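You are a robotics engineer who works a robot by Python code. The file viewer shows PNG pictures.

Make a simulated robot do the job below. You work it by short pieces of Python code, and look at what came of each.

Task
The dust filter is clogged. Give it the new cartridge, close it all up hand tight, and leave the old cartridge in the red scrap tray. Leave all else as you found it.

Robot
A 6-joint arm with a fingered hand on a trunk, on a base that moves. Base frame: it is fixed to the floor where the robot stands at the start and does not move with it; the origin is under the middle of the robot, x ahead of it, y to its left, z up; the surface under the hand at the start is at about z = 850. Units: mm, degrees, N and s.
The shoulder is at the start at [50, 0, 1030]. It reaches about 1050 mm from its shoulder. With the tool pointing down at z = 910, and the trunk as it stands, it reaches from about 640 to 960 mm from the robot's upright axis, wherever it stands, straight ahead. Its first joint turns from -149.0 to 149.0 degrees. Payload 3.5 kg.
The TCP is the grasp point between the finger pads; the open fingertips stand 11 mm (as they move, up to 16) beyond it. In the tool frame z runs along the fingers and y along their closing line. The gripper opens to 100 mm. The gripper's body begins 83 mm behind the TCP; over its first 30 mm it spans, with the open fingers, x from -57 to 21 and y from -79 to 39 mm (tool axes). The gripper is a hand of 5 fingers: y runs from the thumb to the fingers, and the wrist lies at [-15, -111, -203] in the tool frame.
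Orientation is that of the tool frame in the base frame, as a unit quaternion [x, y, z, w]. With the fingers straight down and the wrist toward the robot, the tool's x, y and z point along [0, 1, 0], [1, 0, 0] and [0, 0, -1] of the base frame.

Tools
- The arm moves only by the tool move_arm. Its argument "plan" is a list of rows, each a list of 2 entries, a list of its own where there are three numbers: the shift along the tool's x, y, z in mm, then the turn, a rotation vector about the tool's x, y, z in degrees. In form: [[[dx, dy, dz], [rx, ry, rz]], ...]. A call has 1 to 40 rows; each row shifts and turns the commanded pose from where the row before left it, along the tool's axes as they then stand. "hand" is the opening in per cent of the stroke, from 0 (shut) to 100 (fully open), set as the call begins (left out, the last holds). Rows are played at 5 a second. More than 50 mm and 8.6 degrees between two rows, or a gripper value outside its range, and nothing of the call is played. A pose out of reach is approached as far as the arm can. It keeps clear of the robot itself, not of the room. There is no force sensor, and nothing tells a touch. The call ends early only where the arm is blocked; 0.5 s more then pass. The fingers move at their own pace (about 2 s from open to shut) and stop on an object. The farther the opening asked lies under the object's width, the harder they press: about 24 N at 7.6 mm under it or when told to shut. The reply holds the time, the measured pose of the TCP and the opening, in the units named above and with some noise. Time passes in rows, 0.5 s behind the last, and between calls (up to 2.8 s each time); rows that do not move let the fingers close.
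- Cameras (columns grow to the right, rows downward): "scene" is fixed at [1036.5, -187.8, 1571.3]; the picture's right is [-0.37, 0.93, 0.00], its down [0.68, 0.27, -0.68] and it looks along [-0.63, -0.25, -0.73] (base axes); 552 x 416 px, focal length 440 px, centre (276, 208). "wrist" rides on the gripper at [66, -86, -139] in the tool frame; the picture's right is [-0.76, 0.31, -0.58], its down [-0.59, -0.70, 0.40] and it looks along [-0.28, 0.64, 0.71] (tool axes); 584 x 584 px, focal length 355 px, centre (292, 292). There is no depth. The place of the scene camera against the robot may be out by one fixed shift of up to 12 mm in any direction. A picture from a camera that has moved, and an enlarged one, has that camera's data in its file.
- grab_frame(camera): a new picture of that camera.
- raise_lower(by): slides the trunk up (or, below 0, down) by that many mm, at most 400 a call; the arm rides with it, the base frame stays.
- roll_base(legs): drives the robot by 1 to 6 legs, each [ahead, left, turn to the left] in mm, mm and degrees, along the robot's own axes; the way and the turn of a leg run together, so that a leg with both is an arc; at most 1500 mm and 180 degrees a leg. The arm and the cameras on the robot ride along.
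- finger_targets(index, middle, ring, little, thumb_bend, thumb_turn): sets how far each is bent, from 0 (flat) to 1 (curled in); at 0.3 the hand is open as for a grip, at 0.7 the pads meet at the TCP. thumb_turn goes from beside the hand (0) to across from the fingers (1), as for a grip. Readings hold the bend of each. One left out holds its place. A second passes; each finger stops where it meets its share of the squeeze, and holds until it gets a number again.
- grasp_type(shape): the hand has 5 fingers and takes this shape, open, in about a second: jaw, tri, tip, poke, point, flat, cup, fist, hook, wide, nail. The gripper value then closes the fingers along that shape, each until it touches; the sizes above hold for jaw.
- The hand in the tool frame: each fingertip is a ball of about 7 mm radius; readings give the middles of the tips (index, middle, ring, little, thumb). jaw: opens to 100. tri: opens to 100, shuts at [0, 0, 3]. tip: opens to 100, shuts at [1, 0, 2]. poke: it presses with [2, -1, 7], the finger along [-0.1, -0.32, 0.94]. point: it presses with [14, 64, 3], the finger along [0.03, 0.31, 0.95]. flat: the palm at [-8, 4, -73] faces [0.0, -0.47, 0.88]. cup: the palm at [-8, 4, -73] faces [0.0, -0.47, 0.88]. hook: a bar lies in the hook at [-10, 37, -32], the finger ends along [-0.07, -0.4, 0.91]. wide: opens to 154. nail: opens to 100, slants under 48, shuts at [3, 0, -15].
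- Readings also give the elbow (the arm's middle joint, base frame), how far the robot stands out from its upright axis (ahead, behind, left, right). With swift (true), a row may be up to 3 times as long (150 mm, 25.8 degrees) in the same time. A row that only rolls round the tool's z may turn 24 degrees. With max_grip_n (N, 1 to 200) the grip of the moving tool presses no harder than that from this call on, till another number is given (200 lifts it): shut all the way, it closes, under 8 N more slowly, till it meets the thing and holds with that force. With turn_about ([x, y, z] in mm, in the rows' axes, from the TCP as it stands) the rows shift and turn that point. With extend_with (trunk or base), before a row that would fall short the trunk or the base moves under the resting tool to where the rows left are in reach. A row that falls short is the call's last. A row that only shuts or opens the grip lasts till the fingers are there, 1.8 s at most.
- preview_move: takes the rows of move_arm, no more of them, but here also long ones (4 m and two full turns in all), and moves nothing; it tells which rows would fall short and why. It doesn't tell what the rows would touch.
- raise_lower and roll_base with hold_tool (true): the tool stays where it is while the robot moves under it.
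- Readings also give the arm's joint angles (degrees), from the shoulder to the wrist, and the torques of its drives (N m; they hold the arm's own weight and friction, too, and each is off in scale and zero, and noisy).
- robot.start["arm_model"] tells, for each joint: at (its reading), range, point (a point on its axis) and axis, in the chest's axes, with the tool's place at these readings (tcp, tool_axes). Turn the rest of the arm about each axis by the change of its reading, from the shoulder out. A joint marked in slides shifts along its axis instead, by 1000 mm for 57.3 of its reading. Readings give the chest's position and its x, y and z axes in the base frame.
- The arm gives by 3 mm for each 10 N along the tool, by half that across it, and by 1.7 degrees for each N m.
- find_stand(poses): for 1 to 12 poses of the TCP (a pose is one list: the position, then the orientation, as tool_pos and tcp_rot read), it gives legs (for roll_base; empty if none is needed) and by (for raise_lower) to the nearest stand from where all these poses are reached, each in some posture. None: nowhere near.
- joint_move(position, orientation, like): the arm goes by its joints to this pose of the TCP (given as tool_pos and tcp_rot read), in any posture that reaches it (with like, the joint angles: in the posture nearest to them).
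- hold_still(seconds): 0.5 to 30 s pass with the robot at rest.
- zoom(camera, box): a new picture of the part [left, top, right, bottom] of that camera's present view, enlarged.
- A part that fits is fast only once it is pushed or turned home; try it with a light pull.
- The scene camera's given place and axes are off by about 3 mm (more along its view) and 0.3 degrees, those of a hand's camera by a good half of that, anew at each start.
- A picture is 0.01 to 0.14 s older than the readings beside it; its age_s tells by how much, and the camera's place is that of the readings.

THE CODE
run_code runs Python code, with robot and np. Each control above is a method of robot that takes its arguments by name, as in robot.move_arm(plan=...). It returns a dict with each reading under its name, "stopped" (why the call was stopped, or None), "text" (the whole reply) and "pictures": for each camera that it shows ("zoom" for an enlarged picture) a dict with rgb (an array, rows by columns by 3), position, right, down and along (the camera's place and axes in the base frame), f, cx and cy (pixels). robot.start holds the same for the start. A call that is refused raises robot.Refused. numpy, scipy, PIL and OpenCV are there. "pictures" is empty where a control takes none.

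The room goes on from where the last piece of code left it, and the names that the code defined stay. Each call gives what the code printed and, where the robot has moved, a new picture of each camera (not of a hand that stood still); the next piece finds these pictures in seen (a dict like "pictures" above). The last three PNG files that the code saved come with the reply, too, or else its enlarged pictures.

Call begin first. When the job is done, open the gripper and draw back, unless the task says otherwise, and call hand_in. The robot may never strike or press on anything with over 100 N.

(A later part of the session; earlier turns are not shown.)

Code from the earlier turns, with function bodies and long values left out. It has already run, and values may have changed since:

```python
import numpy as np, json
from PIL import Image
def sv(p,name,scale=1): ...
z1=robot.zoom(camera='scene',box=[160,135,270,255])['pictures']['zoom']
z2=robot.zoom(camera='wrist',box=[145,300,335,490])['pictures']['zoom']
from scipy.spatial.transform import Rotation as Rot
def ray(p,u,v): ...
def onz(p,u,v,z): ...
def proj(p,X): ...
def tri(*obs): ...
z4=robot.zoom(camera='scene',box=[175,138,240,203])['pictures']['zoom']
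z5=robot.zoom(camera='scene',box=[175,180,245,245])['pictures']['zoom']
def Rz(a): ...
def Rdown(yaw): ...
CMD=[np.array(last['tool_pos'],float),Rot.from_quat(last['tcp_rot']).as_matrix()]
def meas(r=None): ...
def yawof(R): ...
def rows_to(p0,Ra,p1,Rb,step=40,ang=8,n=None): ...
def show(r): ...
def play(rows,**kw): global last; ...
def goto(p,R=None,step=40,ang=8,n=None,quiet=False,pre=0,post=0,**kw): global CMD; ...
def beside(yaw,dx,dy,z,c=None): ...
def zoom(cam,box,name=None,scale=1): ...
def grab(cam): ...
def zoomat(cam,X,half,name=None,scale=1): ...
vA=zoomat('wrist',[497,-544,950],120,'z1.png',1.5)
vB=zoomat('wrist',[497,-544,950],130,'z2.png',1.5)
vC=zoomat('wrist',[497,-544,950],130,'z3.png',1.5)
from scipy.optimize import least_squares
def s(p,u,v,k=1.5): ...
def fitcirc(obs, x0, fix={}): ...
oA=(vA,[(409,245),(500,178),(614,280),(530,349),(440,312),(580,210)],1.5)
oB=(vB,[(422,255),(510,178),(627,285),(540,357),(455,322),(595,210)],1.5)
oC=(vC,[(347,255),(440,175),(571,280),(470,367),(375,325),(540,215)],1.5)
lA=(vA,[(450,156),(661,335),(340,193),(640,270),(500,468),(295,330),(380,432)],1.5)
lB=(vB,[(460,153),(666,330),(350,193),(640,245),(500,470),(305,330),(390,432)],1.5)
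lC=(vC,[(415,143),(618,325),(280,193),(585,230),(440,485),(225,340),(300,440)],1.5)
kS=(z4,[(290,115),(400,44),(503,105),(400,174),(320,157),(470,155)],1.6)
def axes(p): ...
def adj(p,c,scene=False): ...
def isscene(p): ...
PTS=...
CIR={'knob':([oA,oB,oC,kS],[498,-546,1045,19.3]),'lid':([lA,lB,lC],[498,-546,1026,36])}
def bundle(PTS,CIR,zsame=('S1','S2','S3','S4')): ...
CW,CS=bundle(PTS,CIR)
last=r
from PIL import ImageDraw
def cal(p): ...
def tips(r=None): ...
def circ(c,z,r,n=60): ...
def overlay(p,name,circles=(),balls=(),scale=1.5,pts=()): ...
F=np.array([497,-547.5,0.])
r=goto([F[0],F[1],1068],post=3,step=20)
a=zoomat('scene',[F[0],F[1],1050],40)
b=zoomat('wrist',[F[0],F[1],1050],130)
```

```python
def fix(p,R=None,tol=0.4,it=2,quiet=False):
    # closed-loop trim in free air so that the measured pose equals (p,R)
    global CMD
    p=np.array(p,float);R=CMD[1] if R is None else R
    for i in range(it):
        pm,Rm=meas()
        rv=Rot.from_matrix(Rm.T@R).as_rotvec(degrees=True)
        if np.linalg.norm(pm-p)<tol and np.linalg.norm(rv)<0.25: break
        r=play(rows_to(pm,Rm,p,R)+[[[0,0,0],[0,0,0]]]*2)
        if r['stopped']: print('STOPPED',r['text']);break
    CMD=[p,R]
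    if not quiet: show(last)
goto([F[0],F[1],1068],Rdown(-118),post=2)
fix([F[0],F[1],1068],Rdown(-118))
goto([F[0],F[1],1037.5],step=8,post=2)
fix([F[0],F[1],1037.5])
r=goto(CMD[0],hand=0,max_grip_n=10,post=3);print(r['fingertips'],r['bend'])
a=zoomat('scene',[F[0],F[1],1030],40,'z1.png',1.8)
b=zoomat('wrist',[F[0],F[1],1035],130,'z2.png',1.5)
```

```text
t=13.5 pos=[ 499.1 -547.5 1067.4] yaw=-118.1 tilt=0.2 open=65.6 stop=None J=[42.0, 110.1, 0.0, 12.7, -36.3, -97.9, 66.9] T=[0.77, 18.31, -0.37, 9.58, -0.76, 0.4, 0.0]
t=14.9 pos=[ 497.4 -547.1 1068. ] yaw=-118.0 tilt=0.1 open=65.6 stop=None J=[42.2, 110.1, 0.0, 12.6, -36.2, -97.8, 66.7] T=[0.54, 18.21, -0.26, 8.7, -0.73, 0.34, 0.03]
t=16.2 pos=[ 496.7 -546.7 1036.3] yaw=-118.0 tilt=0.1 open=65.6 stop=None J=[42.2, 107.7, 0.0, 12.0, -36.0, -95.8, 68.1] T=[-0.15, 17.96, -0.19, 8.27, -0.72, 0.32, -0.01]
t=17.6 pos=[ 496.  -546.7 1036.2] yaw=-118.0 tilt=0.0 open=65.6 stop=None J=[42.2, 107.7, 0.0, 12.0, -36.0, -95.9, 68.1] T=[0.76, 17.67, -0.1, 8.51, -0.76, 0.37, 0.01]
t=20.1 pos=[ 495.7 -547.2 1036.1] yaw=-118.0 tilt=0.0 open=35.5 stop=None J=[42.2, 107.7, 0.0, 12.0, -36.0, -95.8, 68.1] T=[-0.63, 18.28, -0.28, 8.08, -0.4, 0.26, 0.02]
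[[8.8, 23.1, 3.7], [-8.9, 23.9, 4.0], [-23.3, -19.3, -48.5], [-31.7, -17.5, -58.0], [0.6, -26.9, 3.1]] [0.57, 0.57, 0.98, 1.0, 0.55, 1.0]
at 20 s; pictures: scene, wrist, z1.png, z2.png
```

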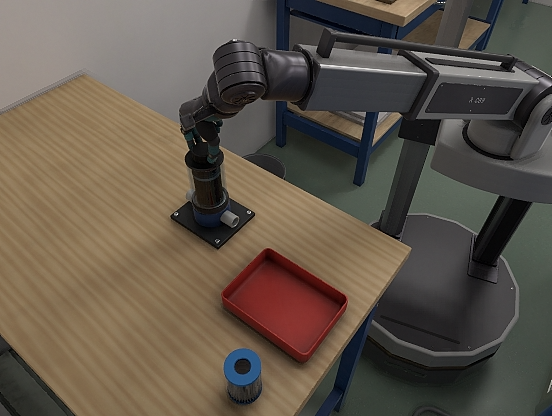

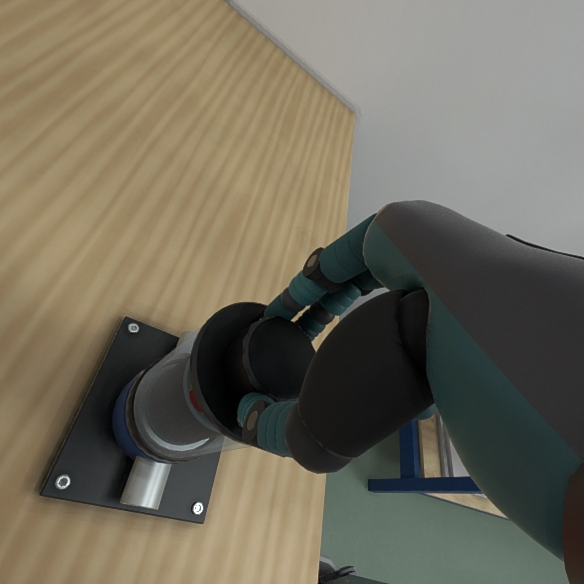

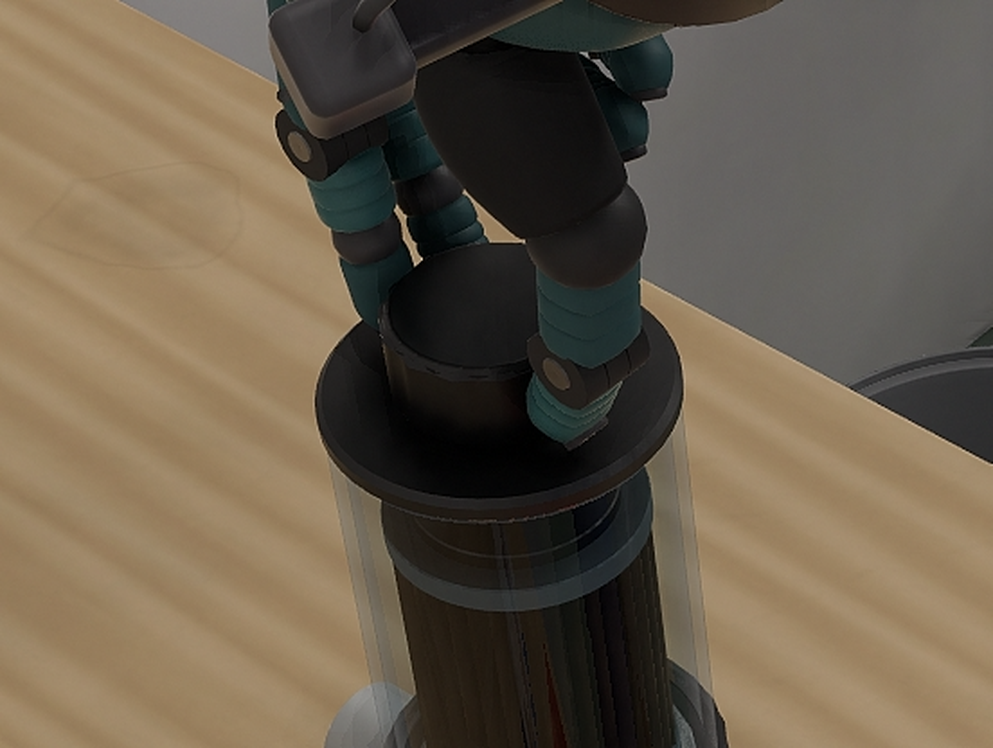

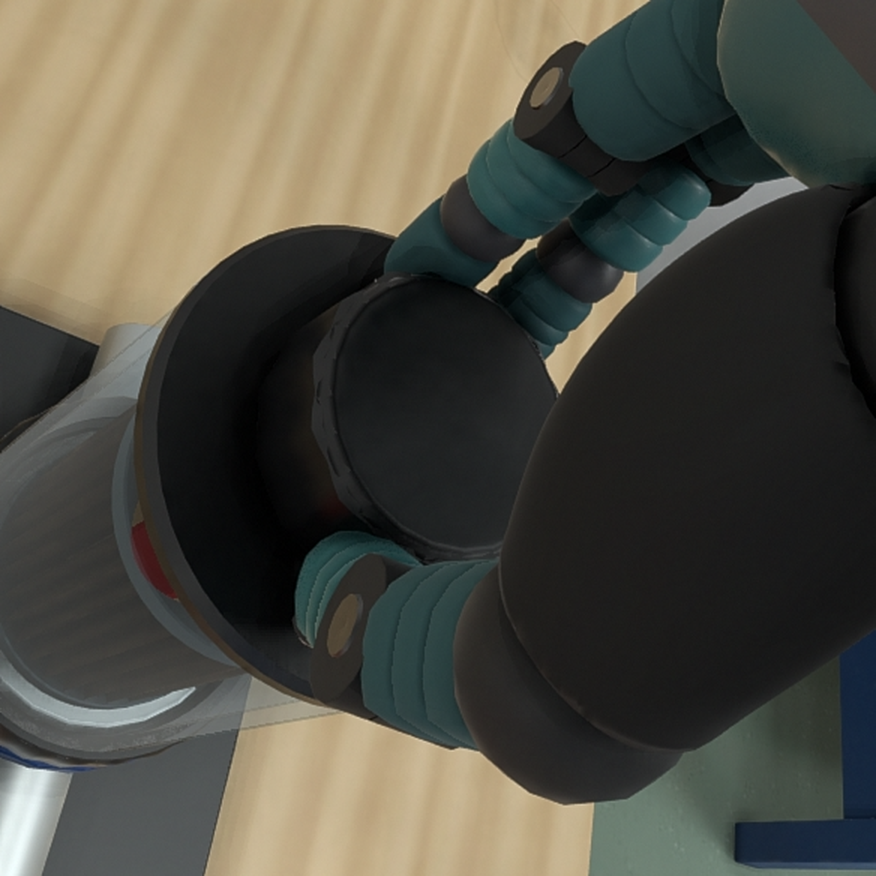

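```python
def turn(dyaw,dz=0,ang=5,post=1,quiet=False,**kw):
    R=Rz(dyaw)@CMD[1]
    n=int(np.ceil(abs(dyaw)/ang))
    global last
    rows=[[[0,0,-dz/n],[0,0,-dyaw/n]]]*n+[[[0,0,0],[0,0,0]]]*post
    r=play(rows,**kw)
    if r['stopped']:
        print('STOPPED',r['text']);CMD[:]=list(meas(r))
    else: CMD[:]=[CMD[0]+[0,0,dz],R]
    if not quiet: show(r);print('   tips',[r['fingertips'][i] for i in (0,1,4)])
    return r
r=goto(CMD[0],hand=0,max_grip_n=200,post=3);print(r['fingertips'])
b0=zoom('wrist',[180,280,340,440],'z1.png',1.3)
for i in range(3): turn(10,ang=3)
b1=zoom('wrist',[180,280,340,440],'z2.png',1.3)
a=zoomat('scene',[F[0],F[1],970],55,'z3.png',1.8)
```

```text
t=21.1 pos=[ 495.7 -547.2 1036.2] yaw=-118.0 tilt=0.0 open=31.5 stop=None J=[42.2, 107.7, 0.0, 12.0, -36.0, -95.8, 68.1] T=[-0.86, 17.52, -0.48, 7.5, -0.38, 0.19, -0.01]
[[8.7, 22.1, 4.3], [-9.5, 21.7, 4.8], [-23.3, -19.6, -54.2], [-30.2, -17.3, -62.7], [0.6, -26.9, 3.1]]
t=22.6 pos=[ 496.6 -546.9 1036.6] yaw=-108.8 tilt=0.1 open=27.5 stop=None J=[42.9, 108.2, 0.0, 11.1, -33.4, -90.9, 60.0] T=[-2.18, 18.89, -0.34, 11.69, -0.04, 1.24, -0.06]
   tips [[8.2, 23.4, 3.8], [-11.2, 20.8, 3.4], [3.2, -26.3, 2.6]]
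t=23.9 pos=[ 498.  -547.7 1037.5] yaw=-98.5 tilt=0.2 open=28.5 stop=None J=[44.0, 108.6, 0.0, 10.3, -29.6, -85.4, 50.7] T=[0.59, 19.27, -0.16, 7.79, -0.82, 0.61, -0.25]
   tips [[10.6, 21.4, 4.6], [-9.7, 22.2, 3.8], [-1.6, -25.9, 2.6]]
t=25.2 pos=[ 498.4 -547.3 1037.5] yaw=-88.1 tilt=0.3 open=28.5 stop=None J=[45.3, 109.0, 0.0, 9.6, -24.5, -80.6, 40.5] T=[1.81, 17.4, -0.22, 5.9, -0.73, 0.03, -0.15]
   tips [[10.6, 21.4, 4.6], [-8.0, 23.2, 4.0], [-3.4, -25.9, 3.7]]
at 25 s; pictures: scene, wrist, z1.png, z2.png, z3.png
```

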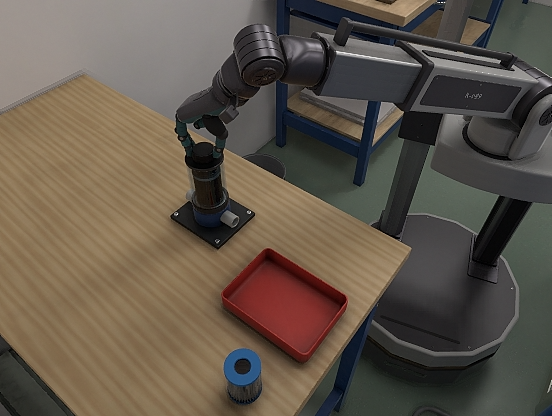

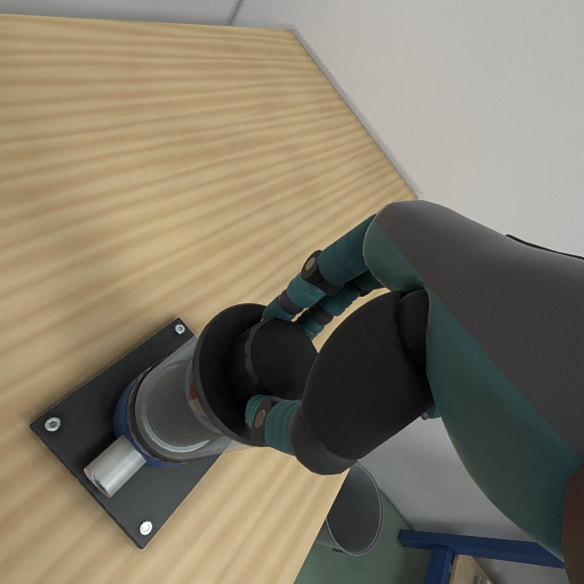

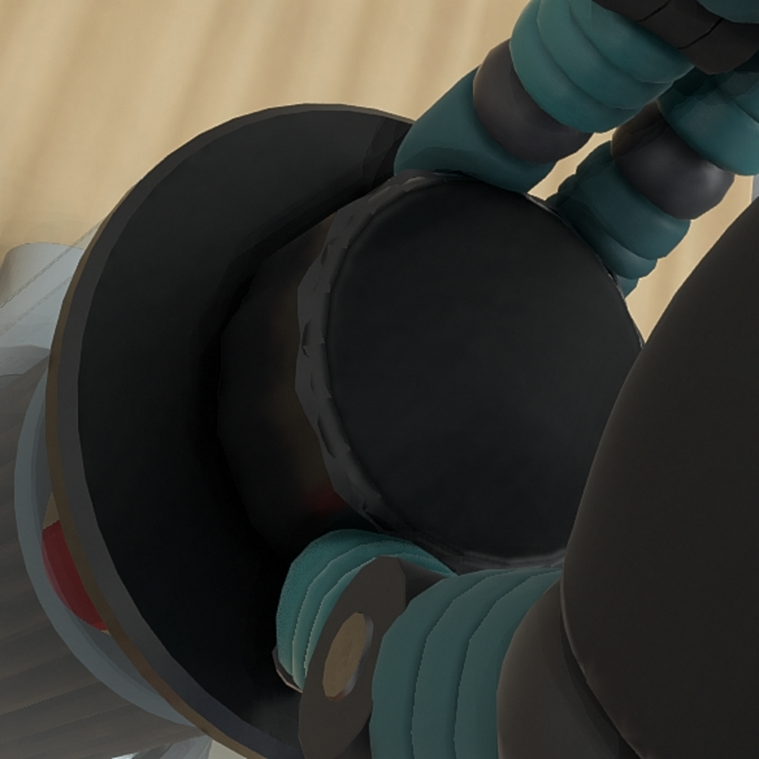

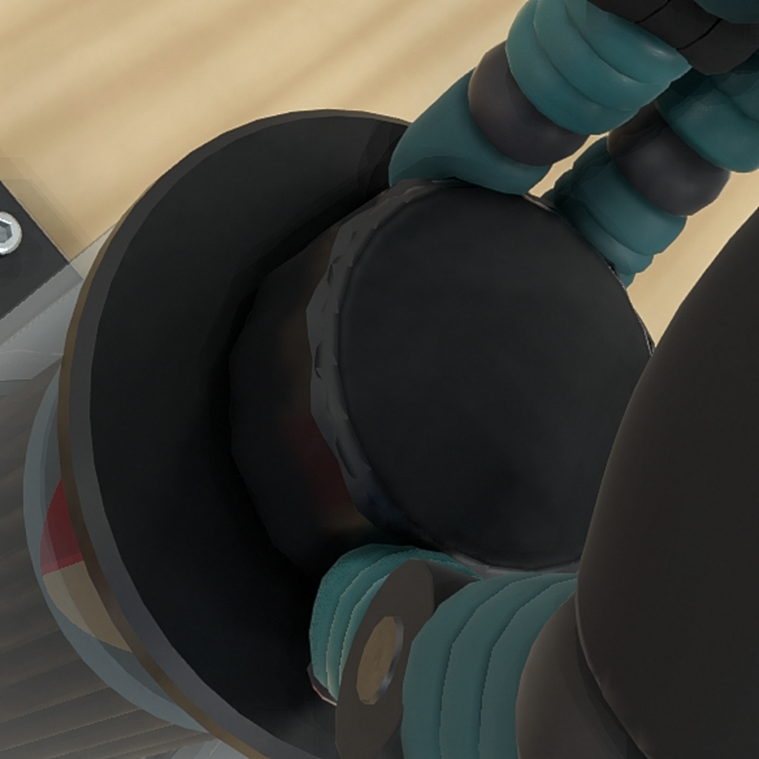

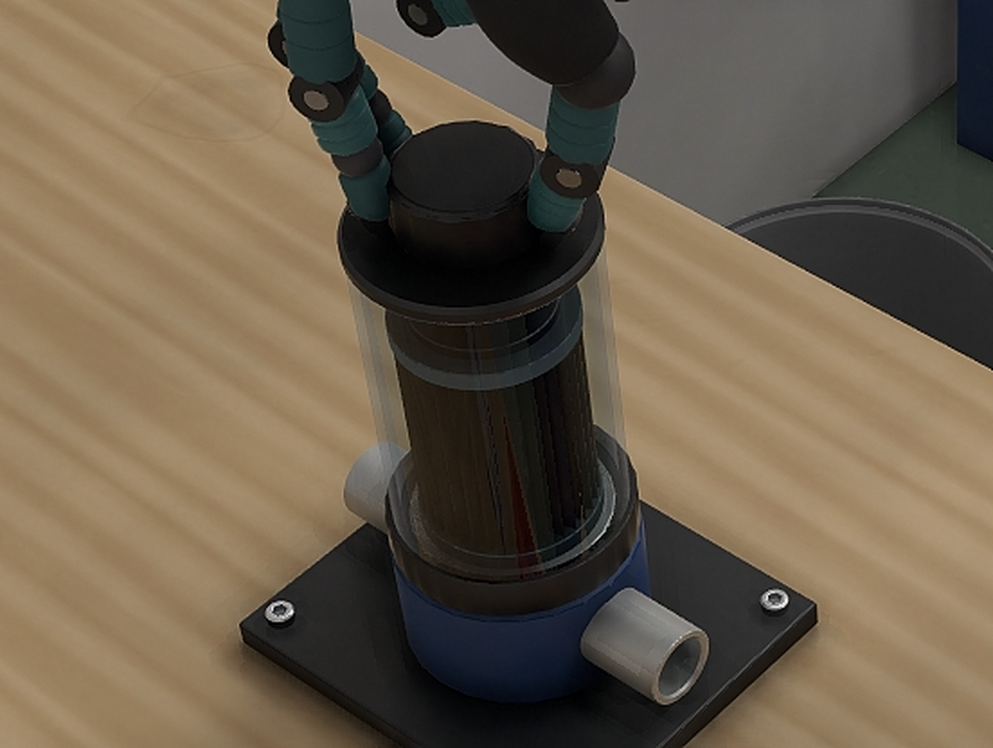

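```python
turn(15,ang=4)
b1=zoom('wrist',[180,280,340,440],'z1.png',1.3)
turn(30,dz=0.3,ang=4)
turn(33,dz=0.3,ang=4)
b1=zoom('wrist',[180,280,340,440],'z2.png',1.3)
a=zoomat('scene',[F[0],F[1],970],55,'z3.png',1.8)
```

```text
t=26.7 pos=[ 497.5 -548.  1037.9] yaw=-72.9 tilt=0.3 open=28.6 stop=None J=[48.0, 109.4, 0.0, 8.9, -15.3, -75.3, 24.2] T=[0.17, 16.9, -0.35, 7.4, -0.24, 0.55, 0.01]
   tips [[8.9, 22.3, 3.9], [-9.0, 22.5, 4.1], [0.6, -26.7, 3.2]]
t=28.8 pos=[ 498.2 -547.2 1037.8] yaw=-42.7 tilt=0.4 open=29.4 stop=None J=[53.6, 109.3, 0.0, 8.9, 7.0, -72.7, -10.7] T=[2.6, 15.83, -0.16, 8.06, -0.46, 0.52, -0.22]
   tips [[8.9, 22.3, 3.9], [-8.1, 21.1, 4.2], [-0.7, -27.6, 2.8]]
t=30.9 pos=[ 498.4 -546.7 1038.2] yaw=-9.7 tilt=0.6 open=29.4 stop=None J=[58.3, 108.3, 0.0, 10.9, 27.4, -82.2, -46.0] T=[2.78, 17.51, -0.26, 7.64, -0.02, 0.39, -0.1]
   tips [[8.9, 22.3, 3.9], [-8.1, 21.1, 4.2], [1.5, -25.3, 2.9]]
at 31 s; pictures: scene, wrist, z1.png, z2.png, z3.png
```

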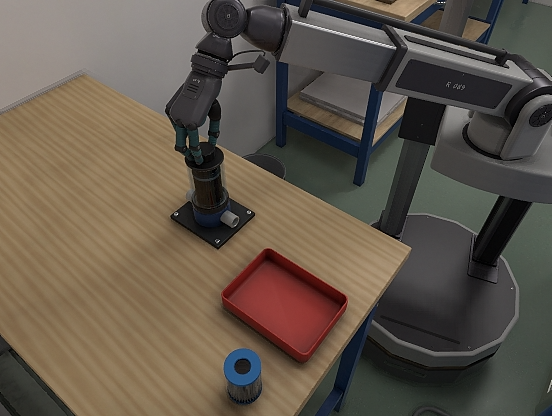

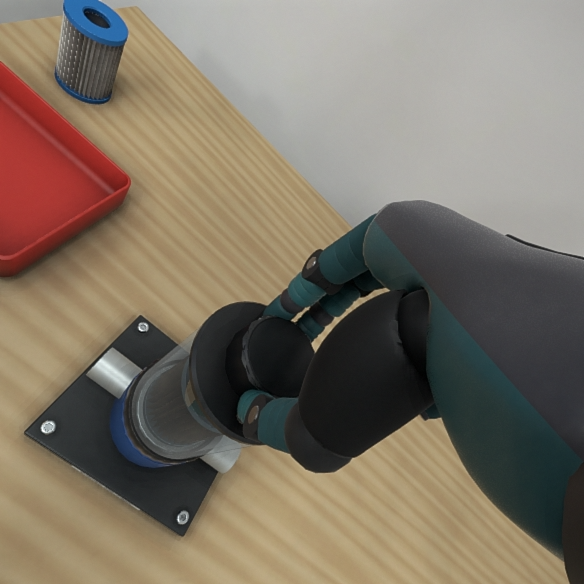

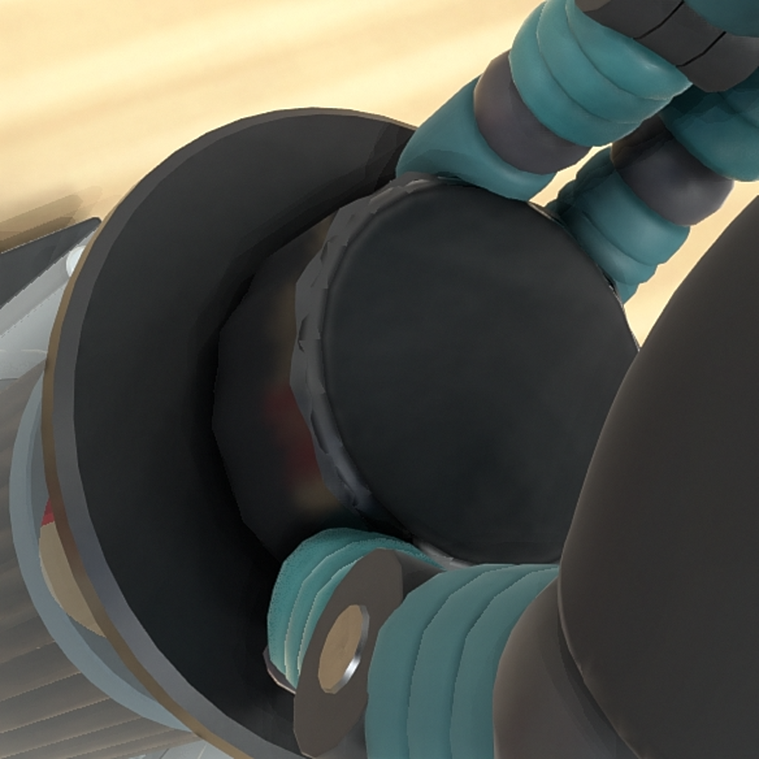

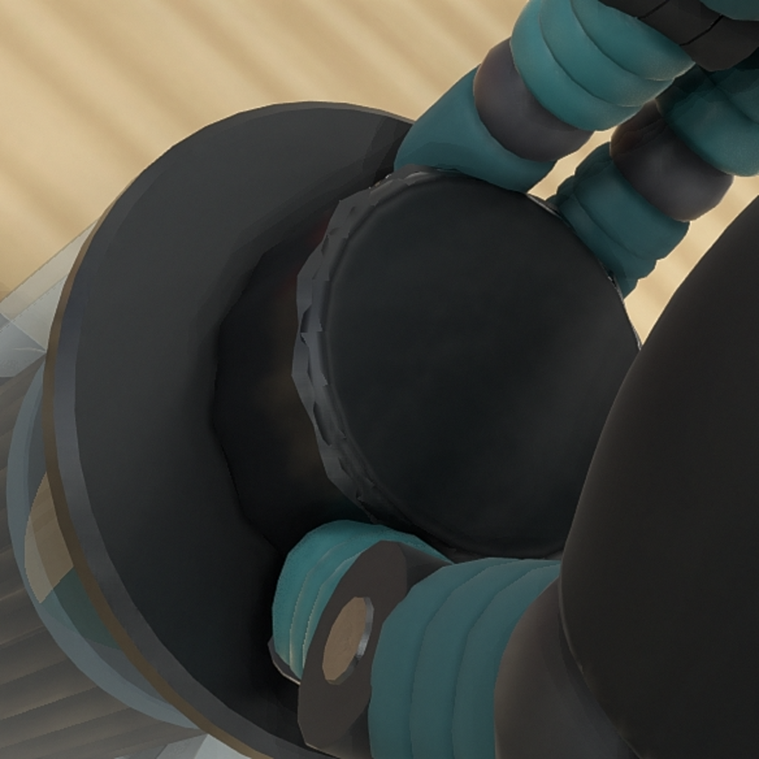

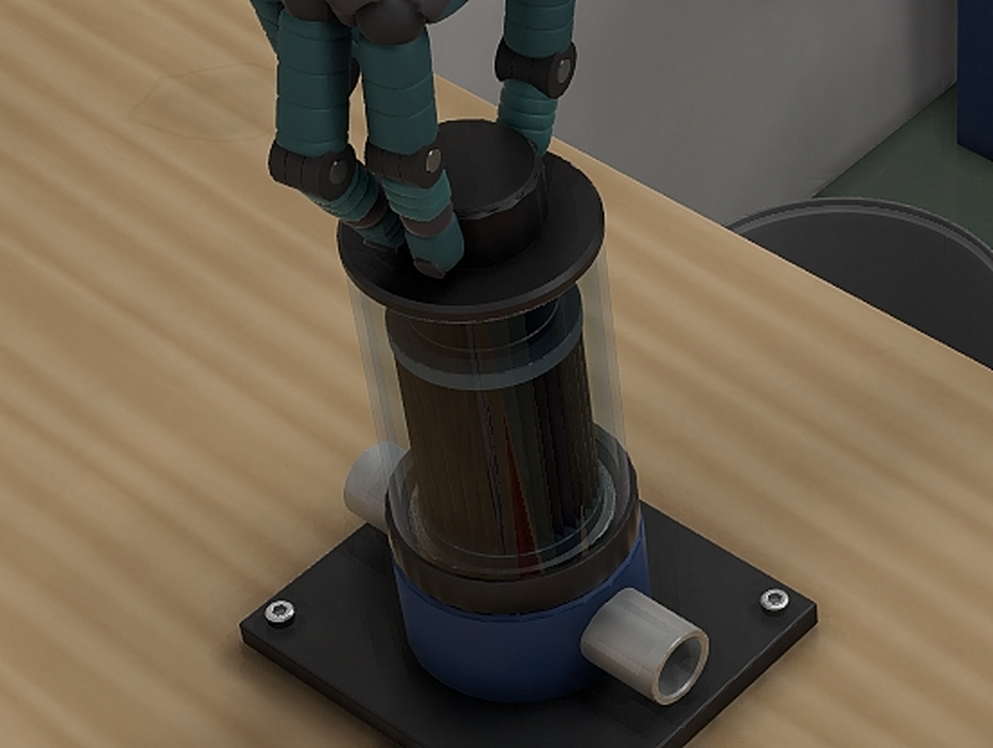

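```python
Z0=[[0,0,0],[0,0,0]]
def tug(d=2.5):
    t0=np.array(last['joint torques']);z0=last['tool_pos'][2];f0=np.array(last['fingertips'])[[0,1,4],2]
    r=goto(CMD[0]+[0,0,d],n=2,post=2,quiet=True)
    print('tug dz',round(r['tool_pos'][2]-z0,1),'dT',np.array(r['joint torques'])-t0,'tips dz',np.array(r['fingertips'])[[0,1,4],2]-f0)
    return r
def lidpic(name=None): return zoom('scene',[165,135,255,203],name,1.8)
L0=lidpic('z1.png')
tug()
L1=lidpic('z2.png')
goto(CMD[0]-[0,0,2.5],n=2,post=1)
goto(CMD[0],hand=62,post=3)
turn(-110,ang=8)
fix([F[0],F[1],1038],Rdown(-120))
goto(CMD[0],hand=0,post=3)
turn(115,dz=1,ang=5)
L2=lidpic('z3.png')
tot=108+115
```

```text
tug dz 0.3 dT [ 0.14  2.74 -0.02  2.04  0.17  0.58 -0.01] tips dz [0. 0. 0.]
t=32.6 pos=[ 498.5 -546.3 1038.3] yaw=-9.7 tilt=0.6 open=29.3 stop=None J=[58.3, 108.3, 0.0, 10.9, 27.4, -82.2, -45.9] T=[2.82, 17.81, -0.26, 8.67, -0.09, 0.65, -0.18]
t=34.6 pos=[ 496.6 -546.4 1037.3] yaw=-9.7 tilt=0.6 open=61.6 stop=None J=[58.3, 108.3, 0.0, 10.9, 27.4, -82.2, -46.0] T=[0.19, 17.37, -0.38, 8.44, 0.6, 0.54, 0.0]
t=37.9 pos=[ 497.7 -546.1 1036.9] yaw=-119.9 tilt=0.4 open=61.6 stop=None J=[42.0, 107.7, 0.0, 12.1, -36.5, -96.8, 70.0] T=[0.28, 17.8, -0.42, 8.14, -0.82, 0.36, -0.06]
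   tips [[9.4, 37.5, 3.8], [-7.5, 37.4, 3.9], [0.2, -39.0, 3.3]]
t=39.3 pos=[ 496.4 -546.5 1037.7] yaw=-119.9 tilt=0.2 open=61.6 stop=None J=[42.2, 107.7, 0.0, 12.2, -36.3, -97.1, 69.6] T=[0.08, 17.95, -0.69, 8.08, -0.79, 0.3, 0.02]
t=42.0 pos=[ 496.  -546.7 1037.8] yaw=-119.9 tilt=0.2 open=30.3 stop=None J=[42.2, 107.7, 0.0, 12.2, -36.3, -97.1, 69.6] T=[-0.06, 17.58, 0.06, 8.15, -0.51, 0.28, 0.04]
t=47.1 pos=[ 497.6 -546.1 1038.5] yaw=-5.1 tilt=0.3 open=28.2 stop=None J=[58.7, 108.1, 0.0, 11.4, 29.2, -84.6, -50.3] T=[3.44, 16.43, -0.48, 6.24, -0.41, -0.17, -0.15]
   tips [[8.2, 22.1, 3.7], [-9.0, 22.9, 3.9], [-0.8, -26.5, 3.8]]
at 47 s; pictures: scene, wrist, z1.png, z2.png, z3.png
```

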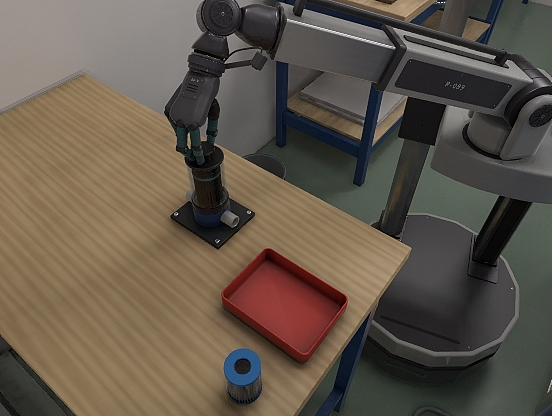

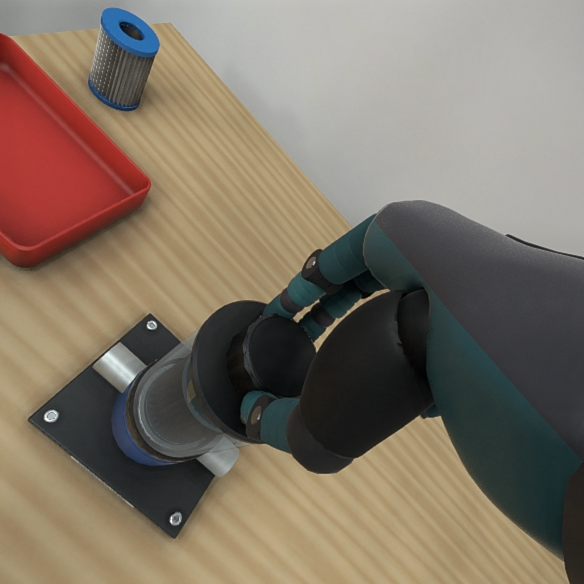

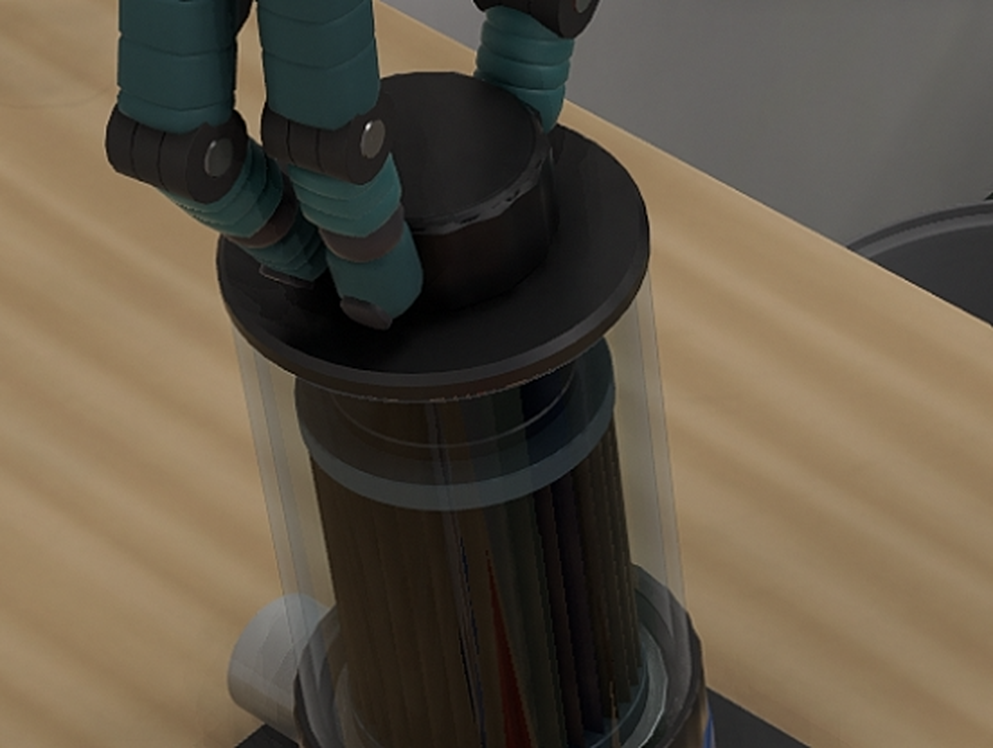

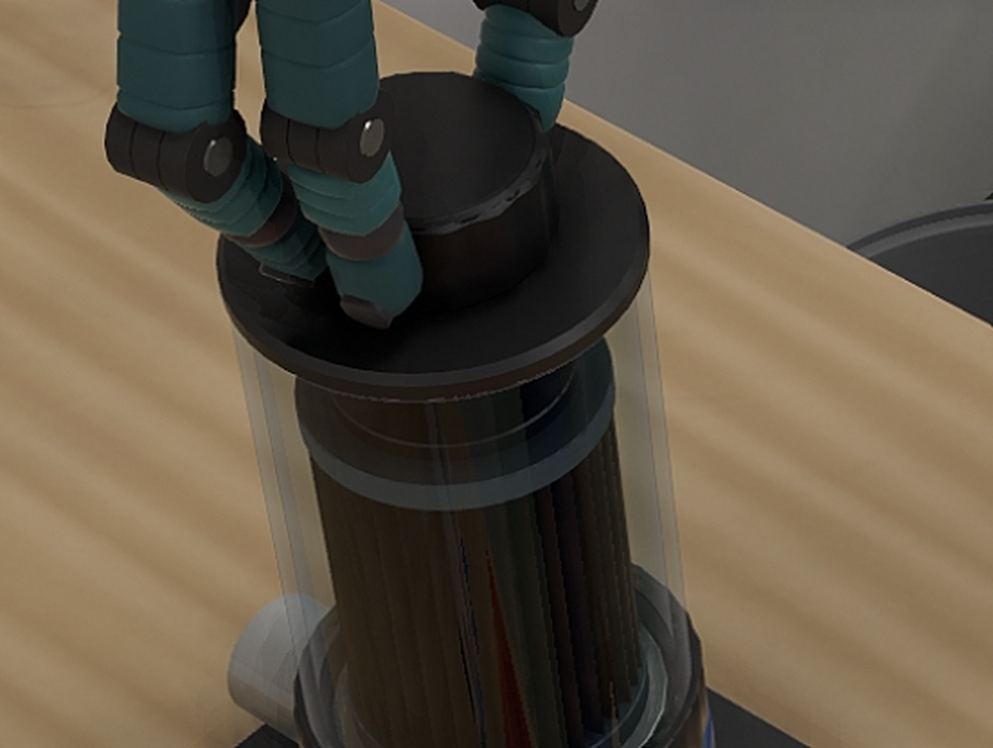

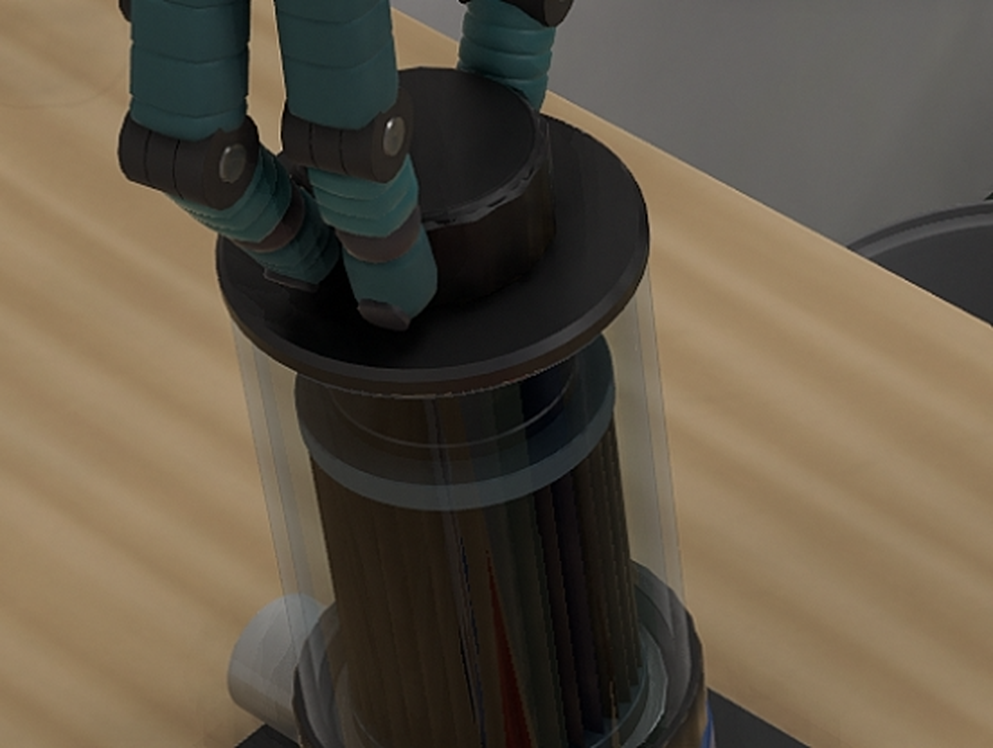

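```python
import cv2
def gray(p): return np.asarray(p['rgb']).astype(np.float32).mean(2)
def shift(pa,pb,box,rng=25):
    a=gray(pa);b=gray(pb);x0,y0,x1,y1=box
    T=a[y0:y1,x0:x1];ya=max(0,y0-rng);S=b[ya:y1+rng,x0-6:x1+6]
    m=cv2.matchTemplate(S,T,cv2.TM_CCOEFF_NORMED);j,i=np.unravel_index(m.argmax(),m.shape)
    dj=0
    if 0<j<m.shape[0]-1: dj=0.5*(m[j-1,i]-m[j+1,i])/(m[j-1,i]-2*m[j,i]+m[j+1,i])
    return i-6,round(float(j+dj+ya-y0),2),round(float(m.max()),3)
LB=(335,75,375,190)
ppm=proj(L0,[F[0],F[1],1024])-proj(L0,[F[0],F[1],1023]);print(ppm)
def lidrise(name=None):
    p=lidpic(name);s_=shift(L0,p,LB);return round(s_[1]/ppm[1],2),s_
print(shift(L0,L2,LB))
zg=1039
for k in range(3):
    z0=last['tool_pos'][2]
    r=tug(3);print('rise',lidrise())
    if r['tool_pos'][2]-z0>1.6: print('FREE?');break
    goto(CMD[0]-[0,0,3],n=2,post=1,quiet=True)
    goto(CMD[0],hand=62,post=3,quiet=True)
    turn(-115,ang=8,quiet=True)
    fix([F[0],F[1],zg],Rdown(-120))
    goto(CMD[0],hand=0,post=3,quiet=True)
    turn(115,dz=1,ang=5);tot+=115;zg+=1
    print('tot',tot,'rise',lidrise('z1.png'))
a=zoomat('scene',[F[0],F[1],970],55,'z3.png',1.8)
```

```text
[-0.39 -2.46]
(np.int64(0), -2.08, 0.988)
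tug dz 0.4 dT [0.   3.54 0.28 0.9  0.35 0.47 0.08] tips dz [ 0.3  0.  -1.1]
rise (np.float64(0.85), (np.int64(0), -2.09, 0.987))
t=55.7 pos=[ 496.5 -547.  1039.5] yaw=-119.9 tilt=0.2 open=62.8 stop=None J=[42.0, 107.7, 0.0, 12.2, -36.6, -97.0, 69.8] T=[0.43, 17.49, -0.49, 7.78, -0.82, 0.35, 0.05]
t=63.4 pos=[ 497.8 -546.9 1038.7] yaw=-5.1 tilt=0.3 open=29.1 stop=None J=[58.6, 108.2, 0.0, 11.4, 29.1, -84.5, -50.3] T=[2.45, 16.08, -0.09, 8.32, -0.14, 0.69, -0.18]
   tips [[8.6, 21.6, 4.1], [-11.0, 22.4, 2.6], [-0.3, -26.3, 2.0]]
tot 338 rise (np.float64(1.92), (np.int64(-1), -4.73, 0.976))
tug dz 0.4 dT [ 0.2   4.6  -0.48  1.24  0.48  0.06  0.14] tips dz [0.  1.9 0.7]
rise (np.float64(1.93), (np.int64(-1), -4.74, 0.975))
t=71.9 pos=[ 497.  -546.2 1041.1] yaw=-119.9 tilt=0.3 open=61.5 stop=None J=[42.1, 107.8, 0.0, 12.3, -36.6, -97.4, 69.4] T=[0.7, 18.08, -0.17, 8.09, -0.85, 0.31, 0.04]
t=79.2 pos=[ 499.  -548.6 1040.8] yaw=-4.9 tilt=0.3 open=31.5 stop=None J=[58.8, 108.2, 0.0, 11.5, 29.5, -84.9, -50.5] T=[1.88, 15.63, -0.36, 3.42, 0.07, -0.72, -0.05]
   tips [[9.9, 23.3, 4.0], [-7.7, 22.1, 3.0], [1.8, -25.6, 1.8]]
tot 453 rise (np.float64(2.84), (np.int64(-1), -6.99, 0.976))
tug dz 0.5 dT [-1.35  4.79  0.33  3.46  0.9   0.83  0.15] tips dz [0. 0. 0.]
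rise (np.float64(2.84), (np.int64(-1), -6.98, 0.978))
t=87.1 pos=[ 496.8 -547.6 1041. ] yaw=-120.1 tilt=0.2 open=63.3 stop=None J=[42.1, 107.9, 0.0, 12.3, -36.5, -97.0, 69.9] T=[0.15, 17.59, -0.35, 8.47, -0.77, 0.34, 0.03]
t=94.8 pos=[ 499.  -545.7 1041. ] yaw=-4.6 tilt=0.4 open=27.9 stop=None J=[58.7, 108.3, 0.0, 11.5, 29.5, -84.8, -50.5] T=[2.47, 17.57, -0.33, 8.05, 0.18, 0.36, -0.06]
   tips [[9.1, 21.0, 4.4], [-9.1, 21.9, 4.4], [0.6, -26.7, 2.9]]
tot 568 rise (np.float64(3.76), (np.int64(-1), -9.25, 0.976))
at 95 s; pictures: scene, wrist, z1.png, z3.png
```

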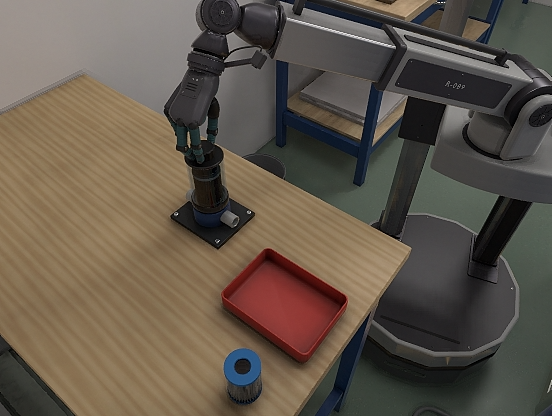

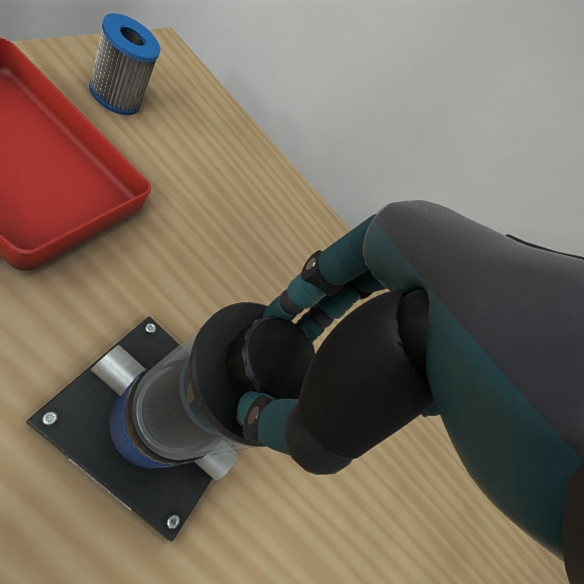

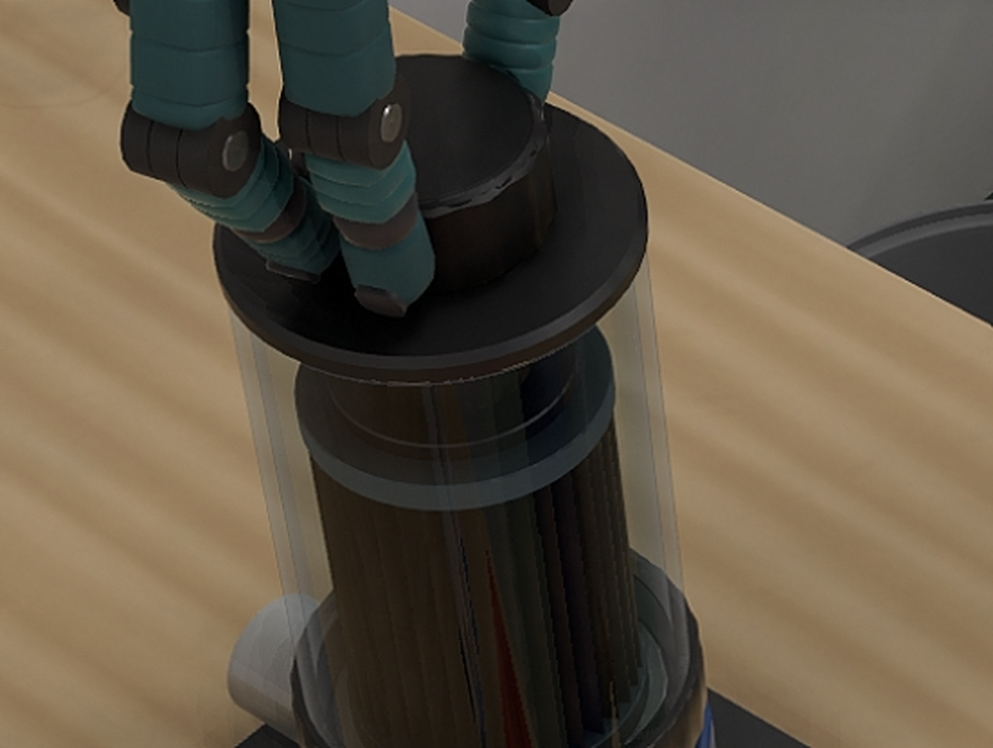

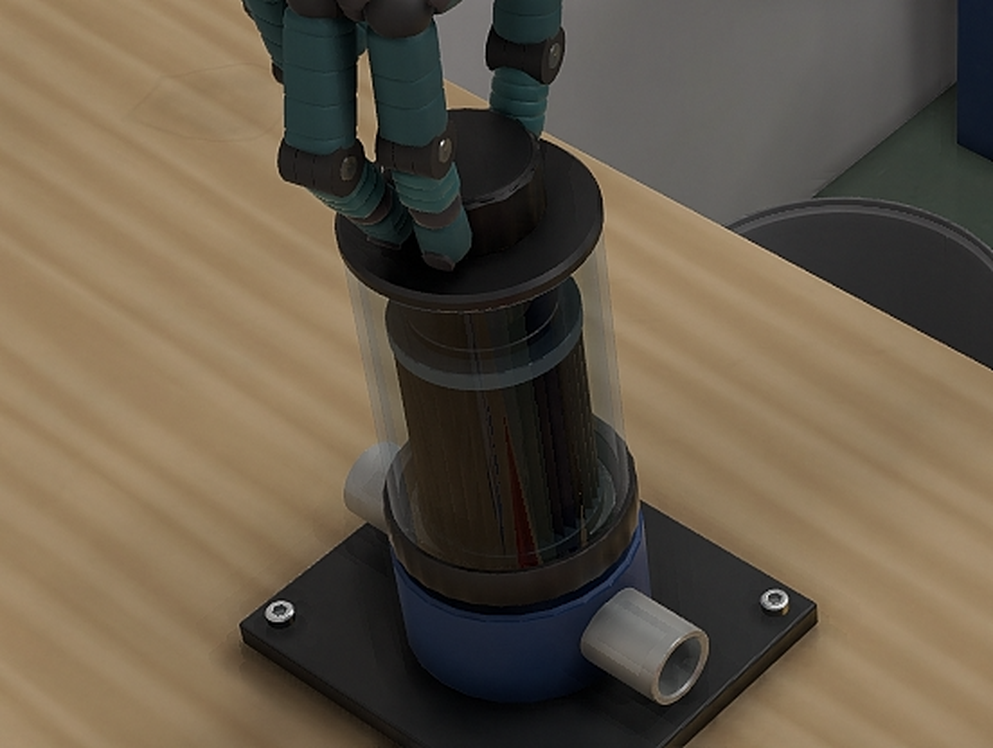

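```python
for k in range(3):
    z0=last['tool_pos'][2];r0=lidrise()[0]
    r=tug(3);r1=lidrise('z1.png');print('rise',r0,r1)
    if r['tool_pos'][2]-z0>1.4 or r1[0]-r0>0.6: print('FREE?');break
    goto(CMD[0]-[0,0,3],n=2,post=1,quiet=True)
    goto(CMD[0],hand=62,post=3,quiet=True)
    turn(-115,ang=8,quiet=True)
    fix([F[0],F[1],zg],Rdown(-120))
    goto(CMD[0],hand=0,post=3,quiet=True)
    turn(115,dz=1.5,ang=5);tot+=115;zg+=1
    print('tot',tot,'rise',lidrise('z1.png'))
a=zoomat('scene',[F[0],F[1],970],55,'z3.png',1.8)
```

```text
tug dz 0.3 dT [-0.03  2.94  0.12  2.48  0.28  0.46  0.08] tips dz [0. 0. 0.]
rise 3.76 (np.float64(3.77), (np.int64(-1), -9.27, 0.974))
t=103.3 pos=[ 496.7 -545.9 1042.5] yaw=-120.1 tilt=0.1 open=62.0 stop=None J=[42.1, 108.1, 0.0, 12.3, -36.3, -97.4, 69.7] T=[0.5, 17.86, -0.32, 8.63, -0.8, 0.34, 0.0]
t=111.2 pos=[ 497.8 -546.7 1043.3] yaw=-5.2 tilt=0.3 open=32.4 stop=None J=[58.7, 108.6, 0.0, 11.5, 29.1, -84.9, -49.9] T=[0.7, 19.53, 0.09, 5.72, 0.72, -0.24, 0.16]
   tips [[9.2, 23.5, 4.0], [-9.2, 23.2, 4.1], [-0.6, -24.9, 1.2]]
tot 683 rise (np.float64(4.68), (np.int64(-1), -11.53, 0.967))
tug dz 0.5 dT [ 0.85  3.45 -0.15  2.36  0.32  0.6  -0.13] tips dz [ 0.  -0.2  0.7]
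rise 4.68 (np.float64(4.7), (np.int64(-1), -11.57, 0.965))
t=119.5 pos=[ 496.9 -548.1 1043.2] yaw=-119.8 tilt=0.3 open=63.5 stop=None J=[42.2, 108.1, 0.0, 12.3, -36.1, -97.2, 69.4] T=[0.21, 17.8, -0.43, 8.33, -0.79, 0.35, 0.08]
t=127.2 pos=[ 496.6 -548.  1045.7] yaw=-4.5 tilt=0.1 open=29.8 stop=None J=[58.8, 108.6, 0.0, 11.6, 29.3, -85.4, -50.5] T=[0.44, 19.83, -0.45, 8.85, 0.66, 0.52, 0.05]
   tips [[8.7, 21.7, 4.4], [-9.7, 21.8, 5.0], [0.5, -26.1, 2.7]]
tot 798 rise (np.float64(8.99), (np.int64(-5), -22.13, 0.949))
tug dz 1.9 dT [ 0.06 -1.19  0.01  0.45  0.17  0.1   0.  ] tips dz [0. 0. 0.]
rise 8.99 (np.float64(10.16), (np.int64(-4), -25.0, 0.851))
FREE?
at 128 s; pictures: scene, wrist, z1.png, z3.png
```

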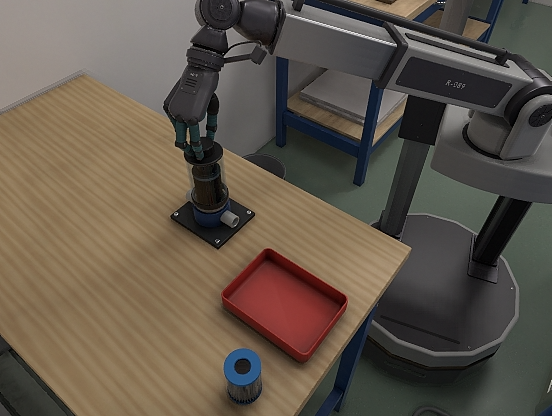

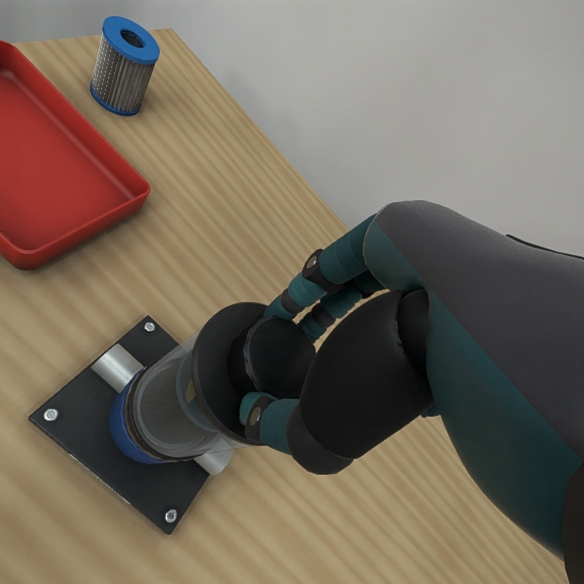

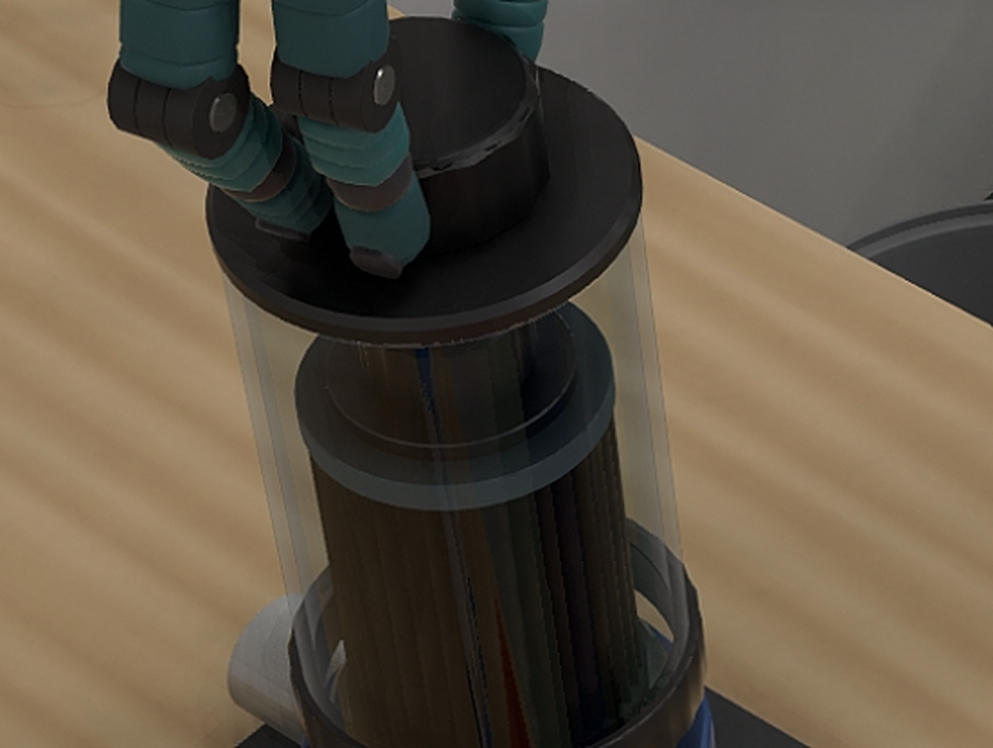

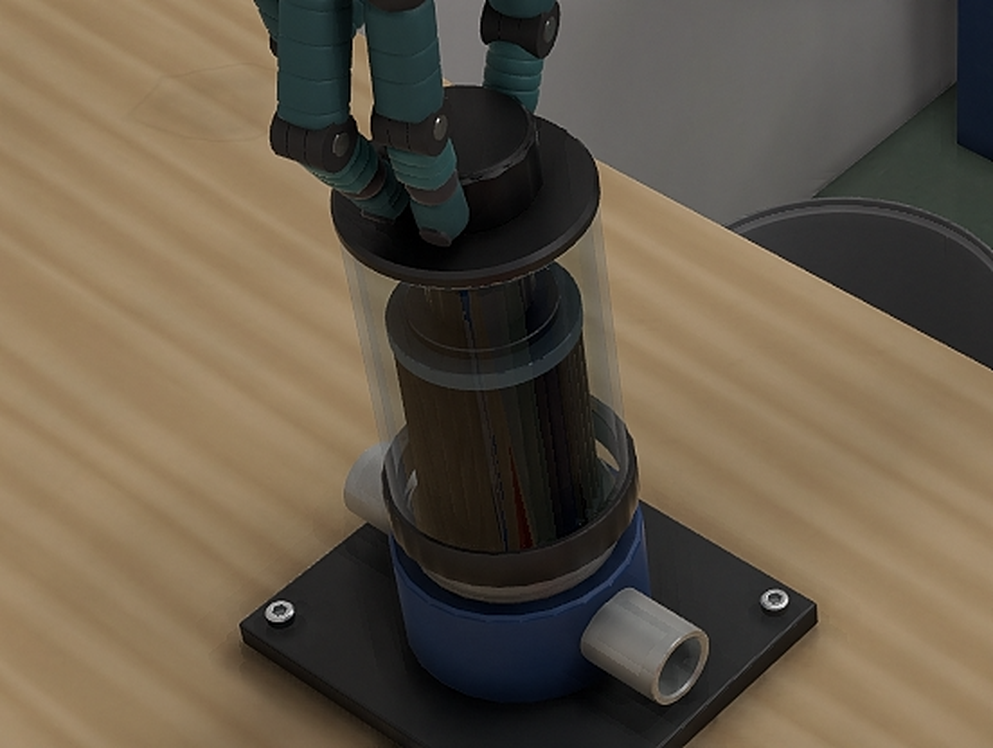

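```python
print(robot.preview_move(plan=[[[0,0,-140],[0,0,0]]])['text'])
goto(CMD[0]+[0,0,40],step=5,post=1)
a=zoomat('scene',[F[0],F[1],1000],60,'z1.png',1.6)
goto(CMD[0]+[0,0,95],step=6,post=2)
a=zoomat('scene',[F[0],F[1],1040],80,'z2.png',1.6)
S=cal(grab('scene'))
for n,uv in dict(t1=(268,249),t2=(348,298),t3=(303,362),t4=(221,296)).items(): print(n,onz(S,*uv,878))
for n,uv in dict(c1=(411,249),c2=(88,71),c3=(297,414),c4=(0,335)).items(): print(n,onz(S,*uv,850))
```

```text
every row is in reach
fingertips at the last pose, as now bent (base frame): [[519.0, -540.0, 1185.0], [518.0, -559.0, 1185.0], [476.0, -568.0, 1244.0], [477.0, -578.0, 1252.0], [471.0, -545.0, 1186.0]]
t=130.0 pos=[ 496.8 -548.2 1088.4] yaw=-4.5 tilt=0.2 open=29.1 stop=None J=[58.7, 112.1, 0.0, 12.5, 29.1, -88.4, -48.7] T=[0.02, 18.67, 0.1, 10.15, 0.76, 0.57, 0.08]
t=133.8 pos=[ 497.4 -548.  1182.5] yaw=-4.5 tilt=0.2 open=29.4 stop=None J=[58.7, 118.9, 0.0, 14.8, 29.1, -94.3, -45.4] T=[0.28, 18.9, -0.22, 13.17, 0.7, 0.71, -0.03]
t1 [ 553.23 -395.2   878.  ]
t2 [ 602.4  -218.83  878.  ]
t3 [ 744.9  -255.18  878.  ]
t4 [ 683.52 -433.73  878.  ]
c1 [ 424.43 -130.14  850.  ]
c2 [   95.92 -1191.82   850.  ]
c3 [ 815.21 -239.14  850.  ]
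c4 [ 883.69 -769.48  850.  ]
at 134 s; pictures: scene, wrist, z1.png, z2.png
```

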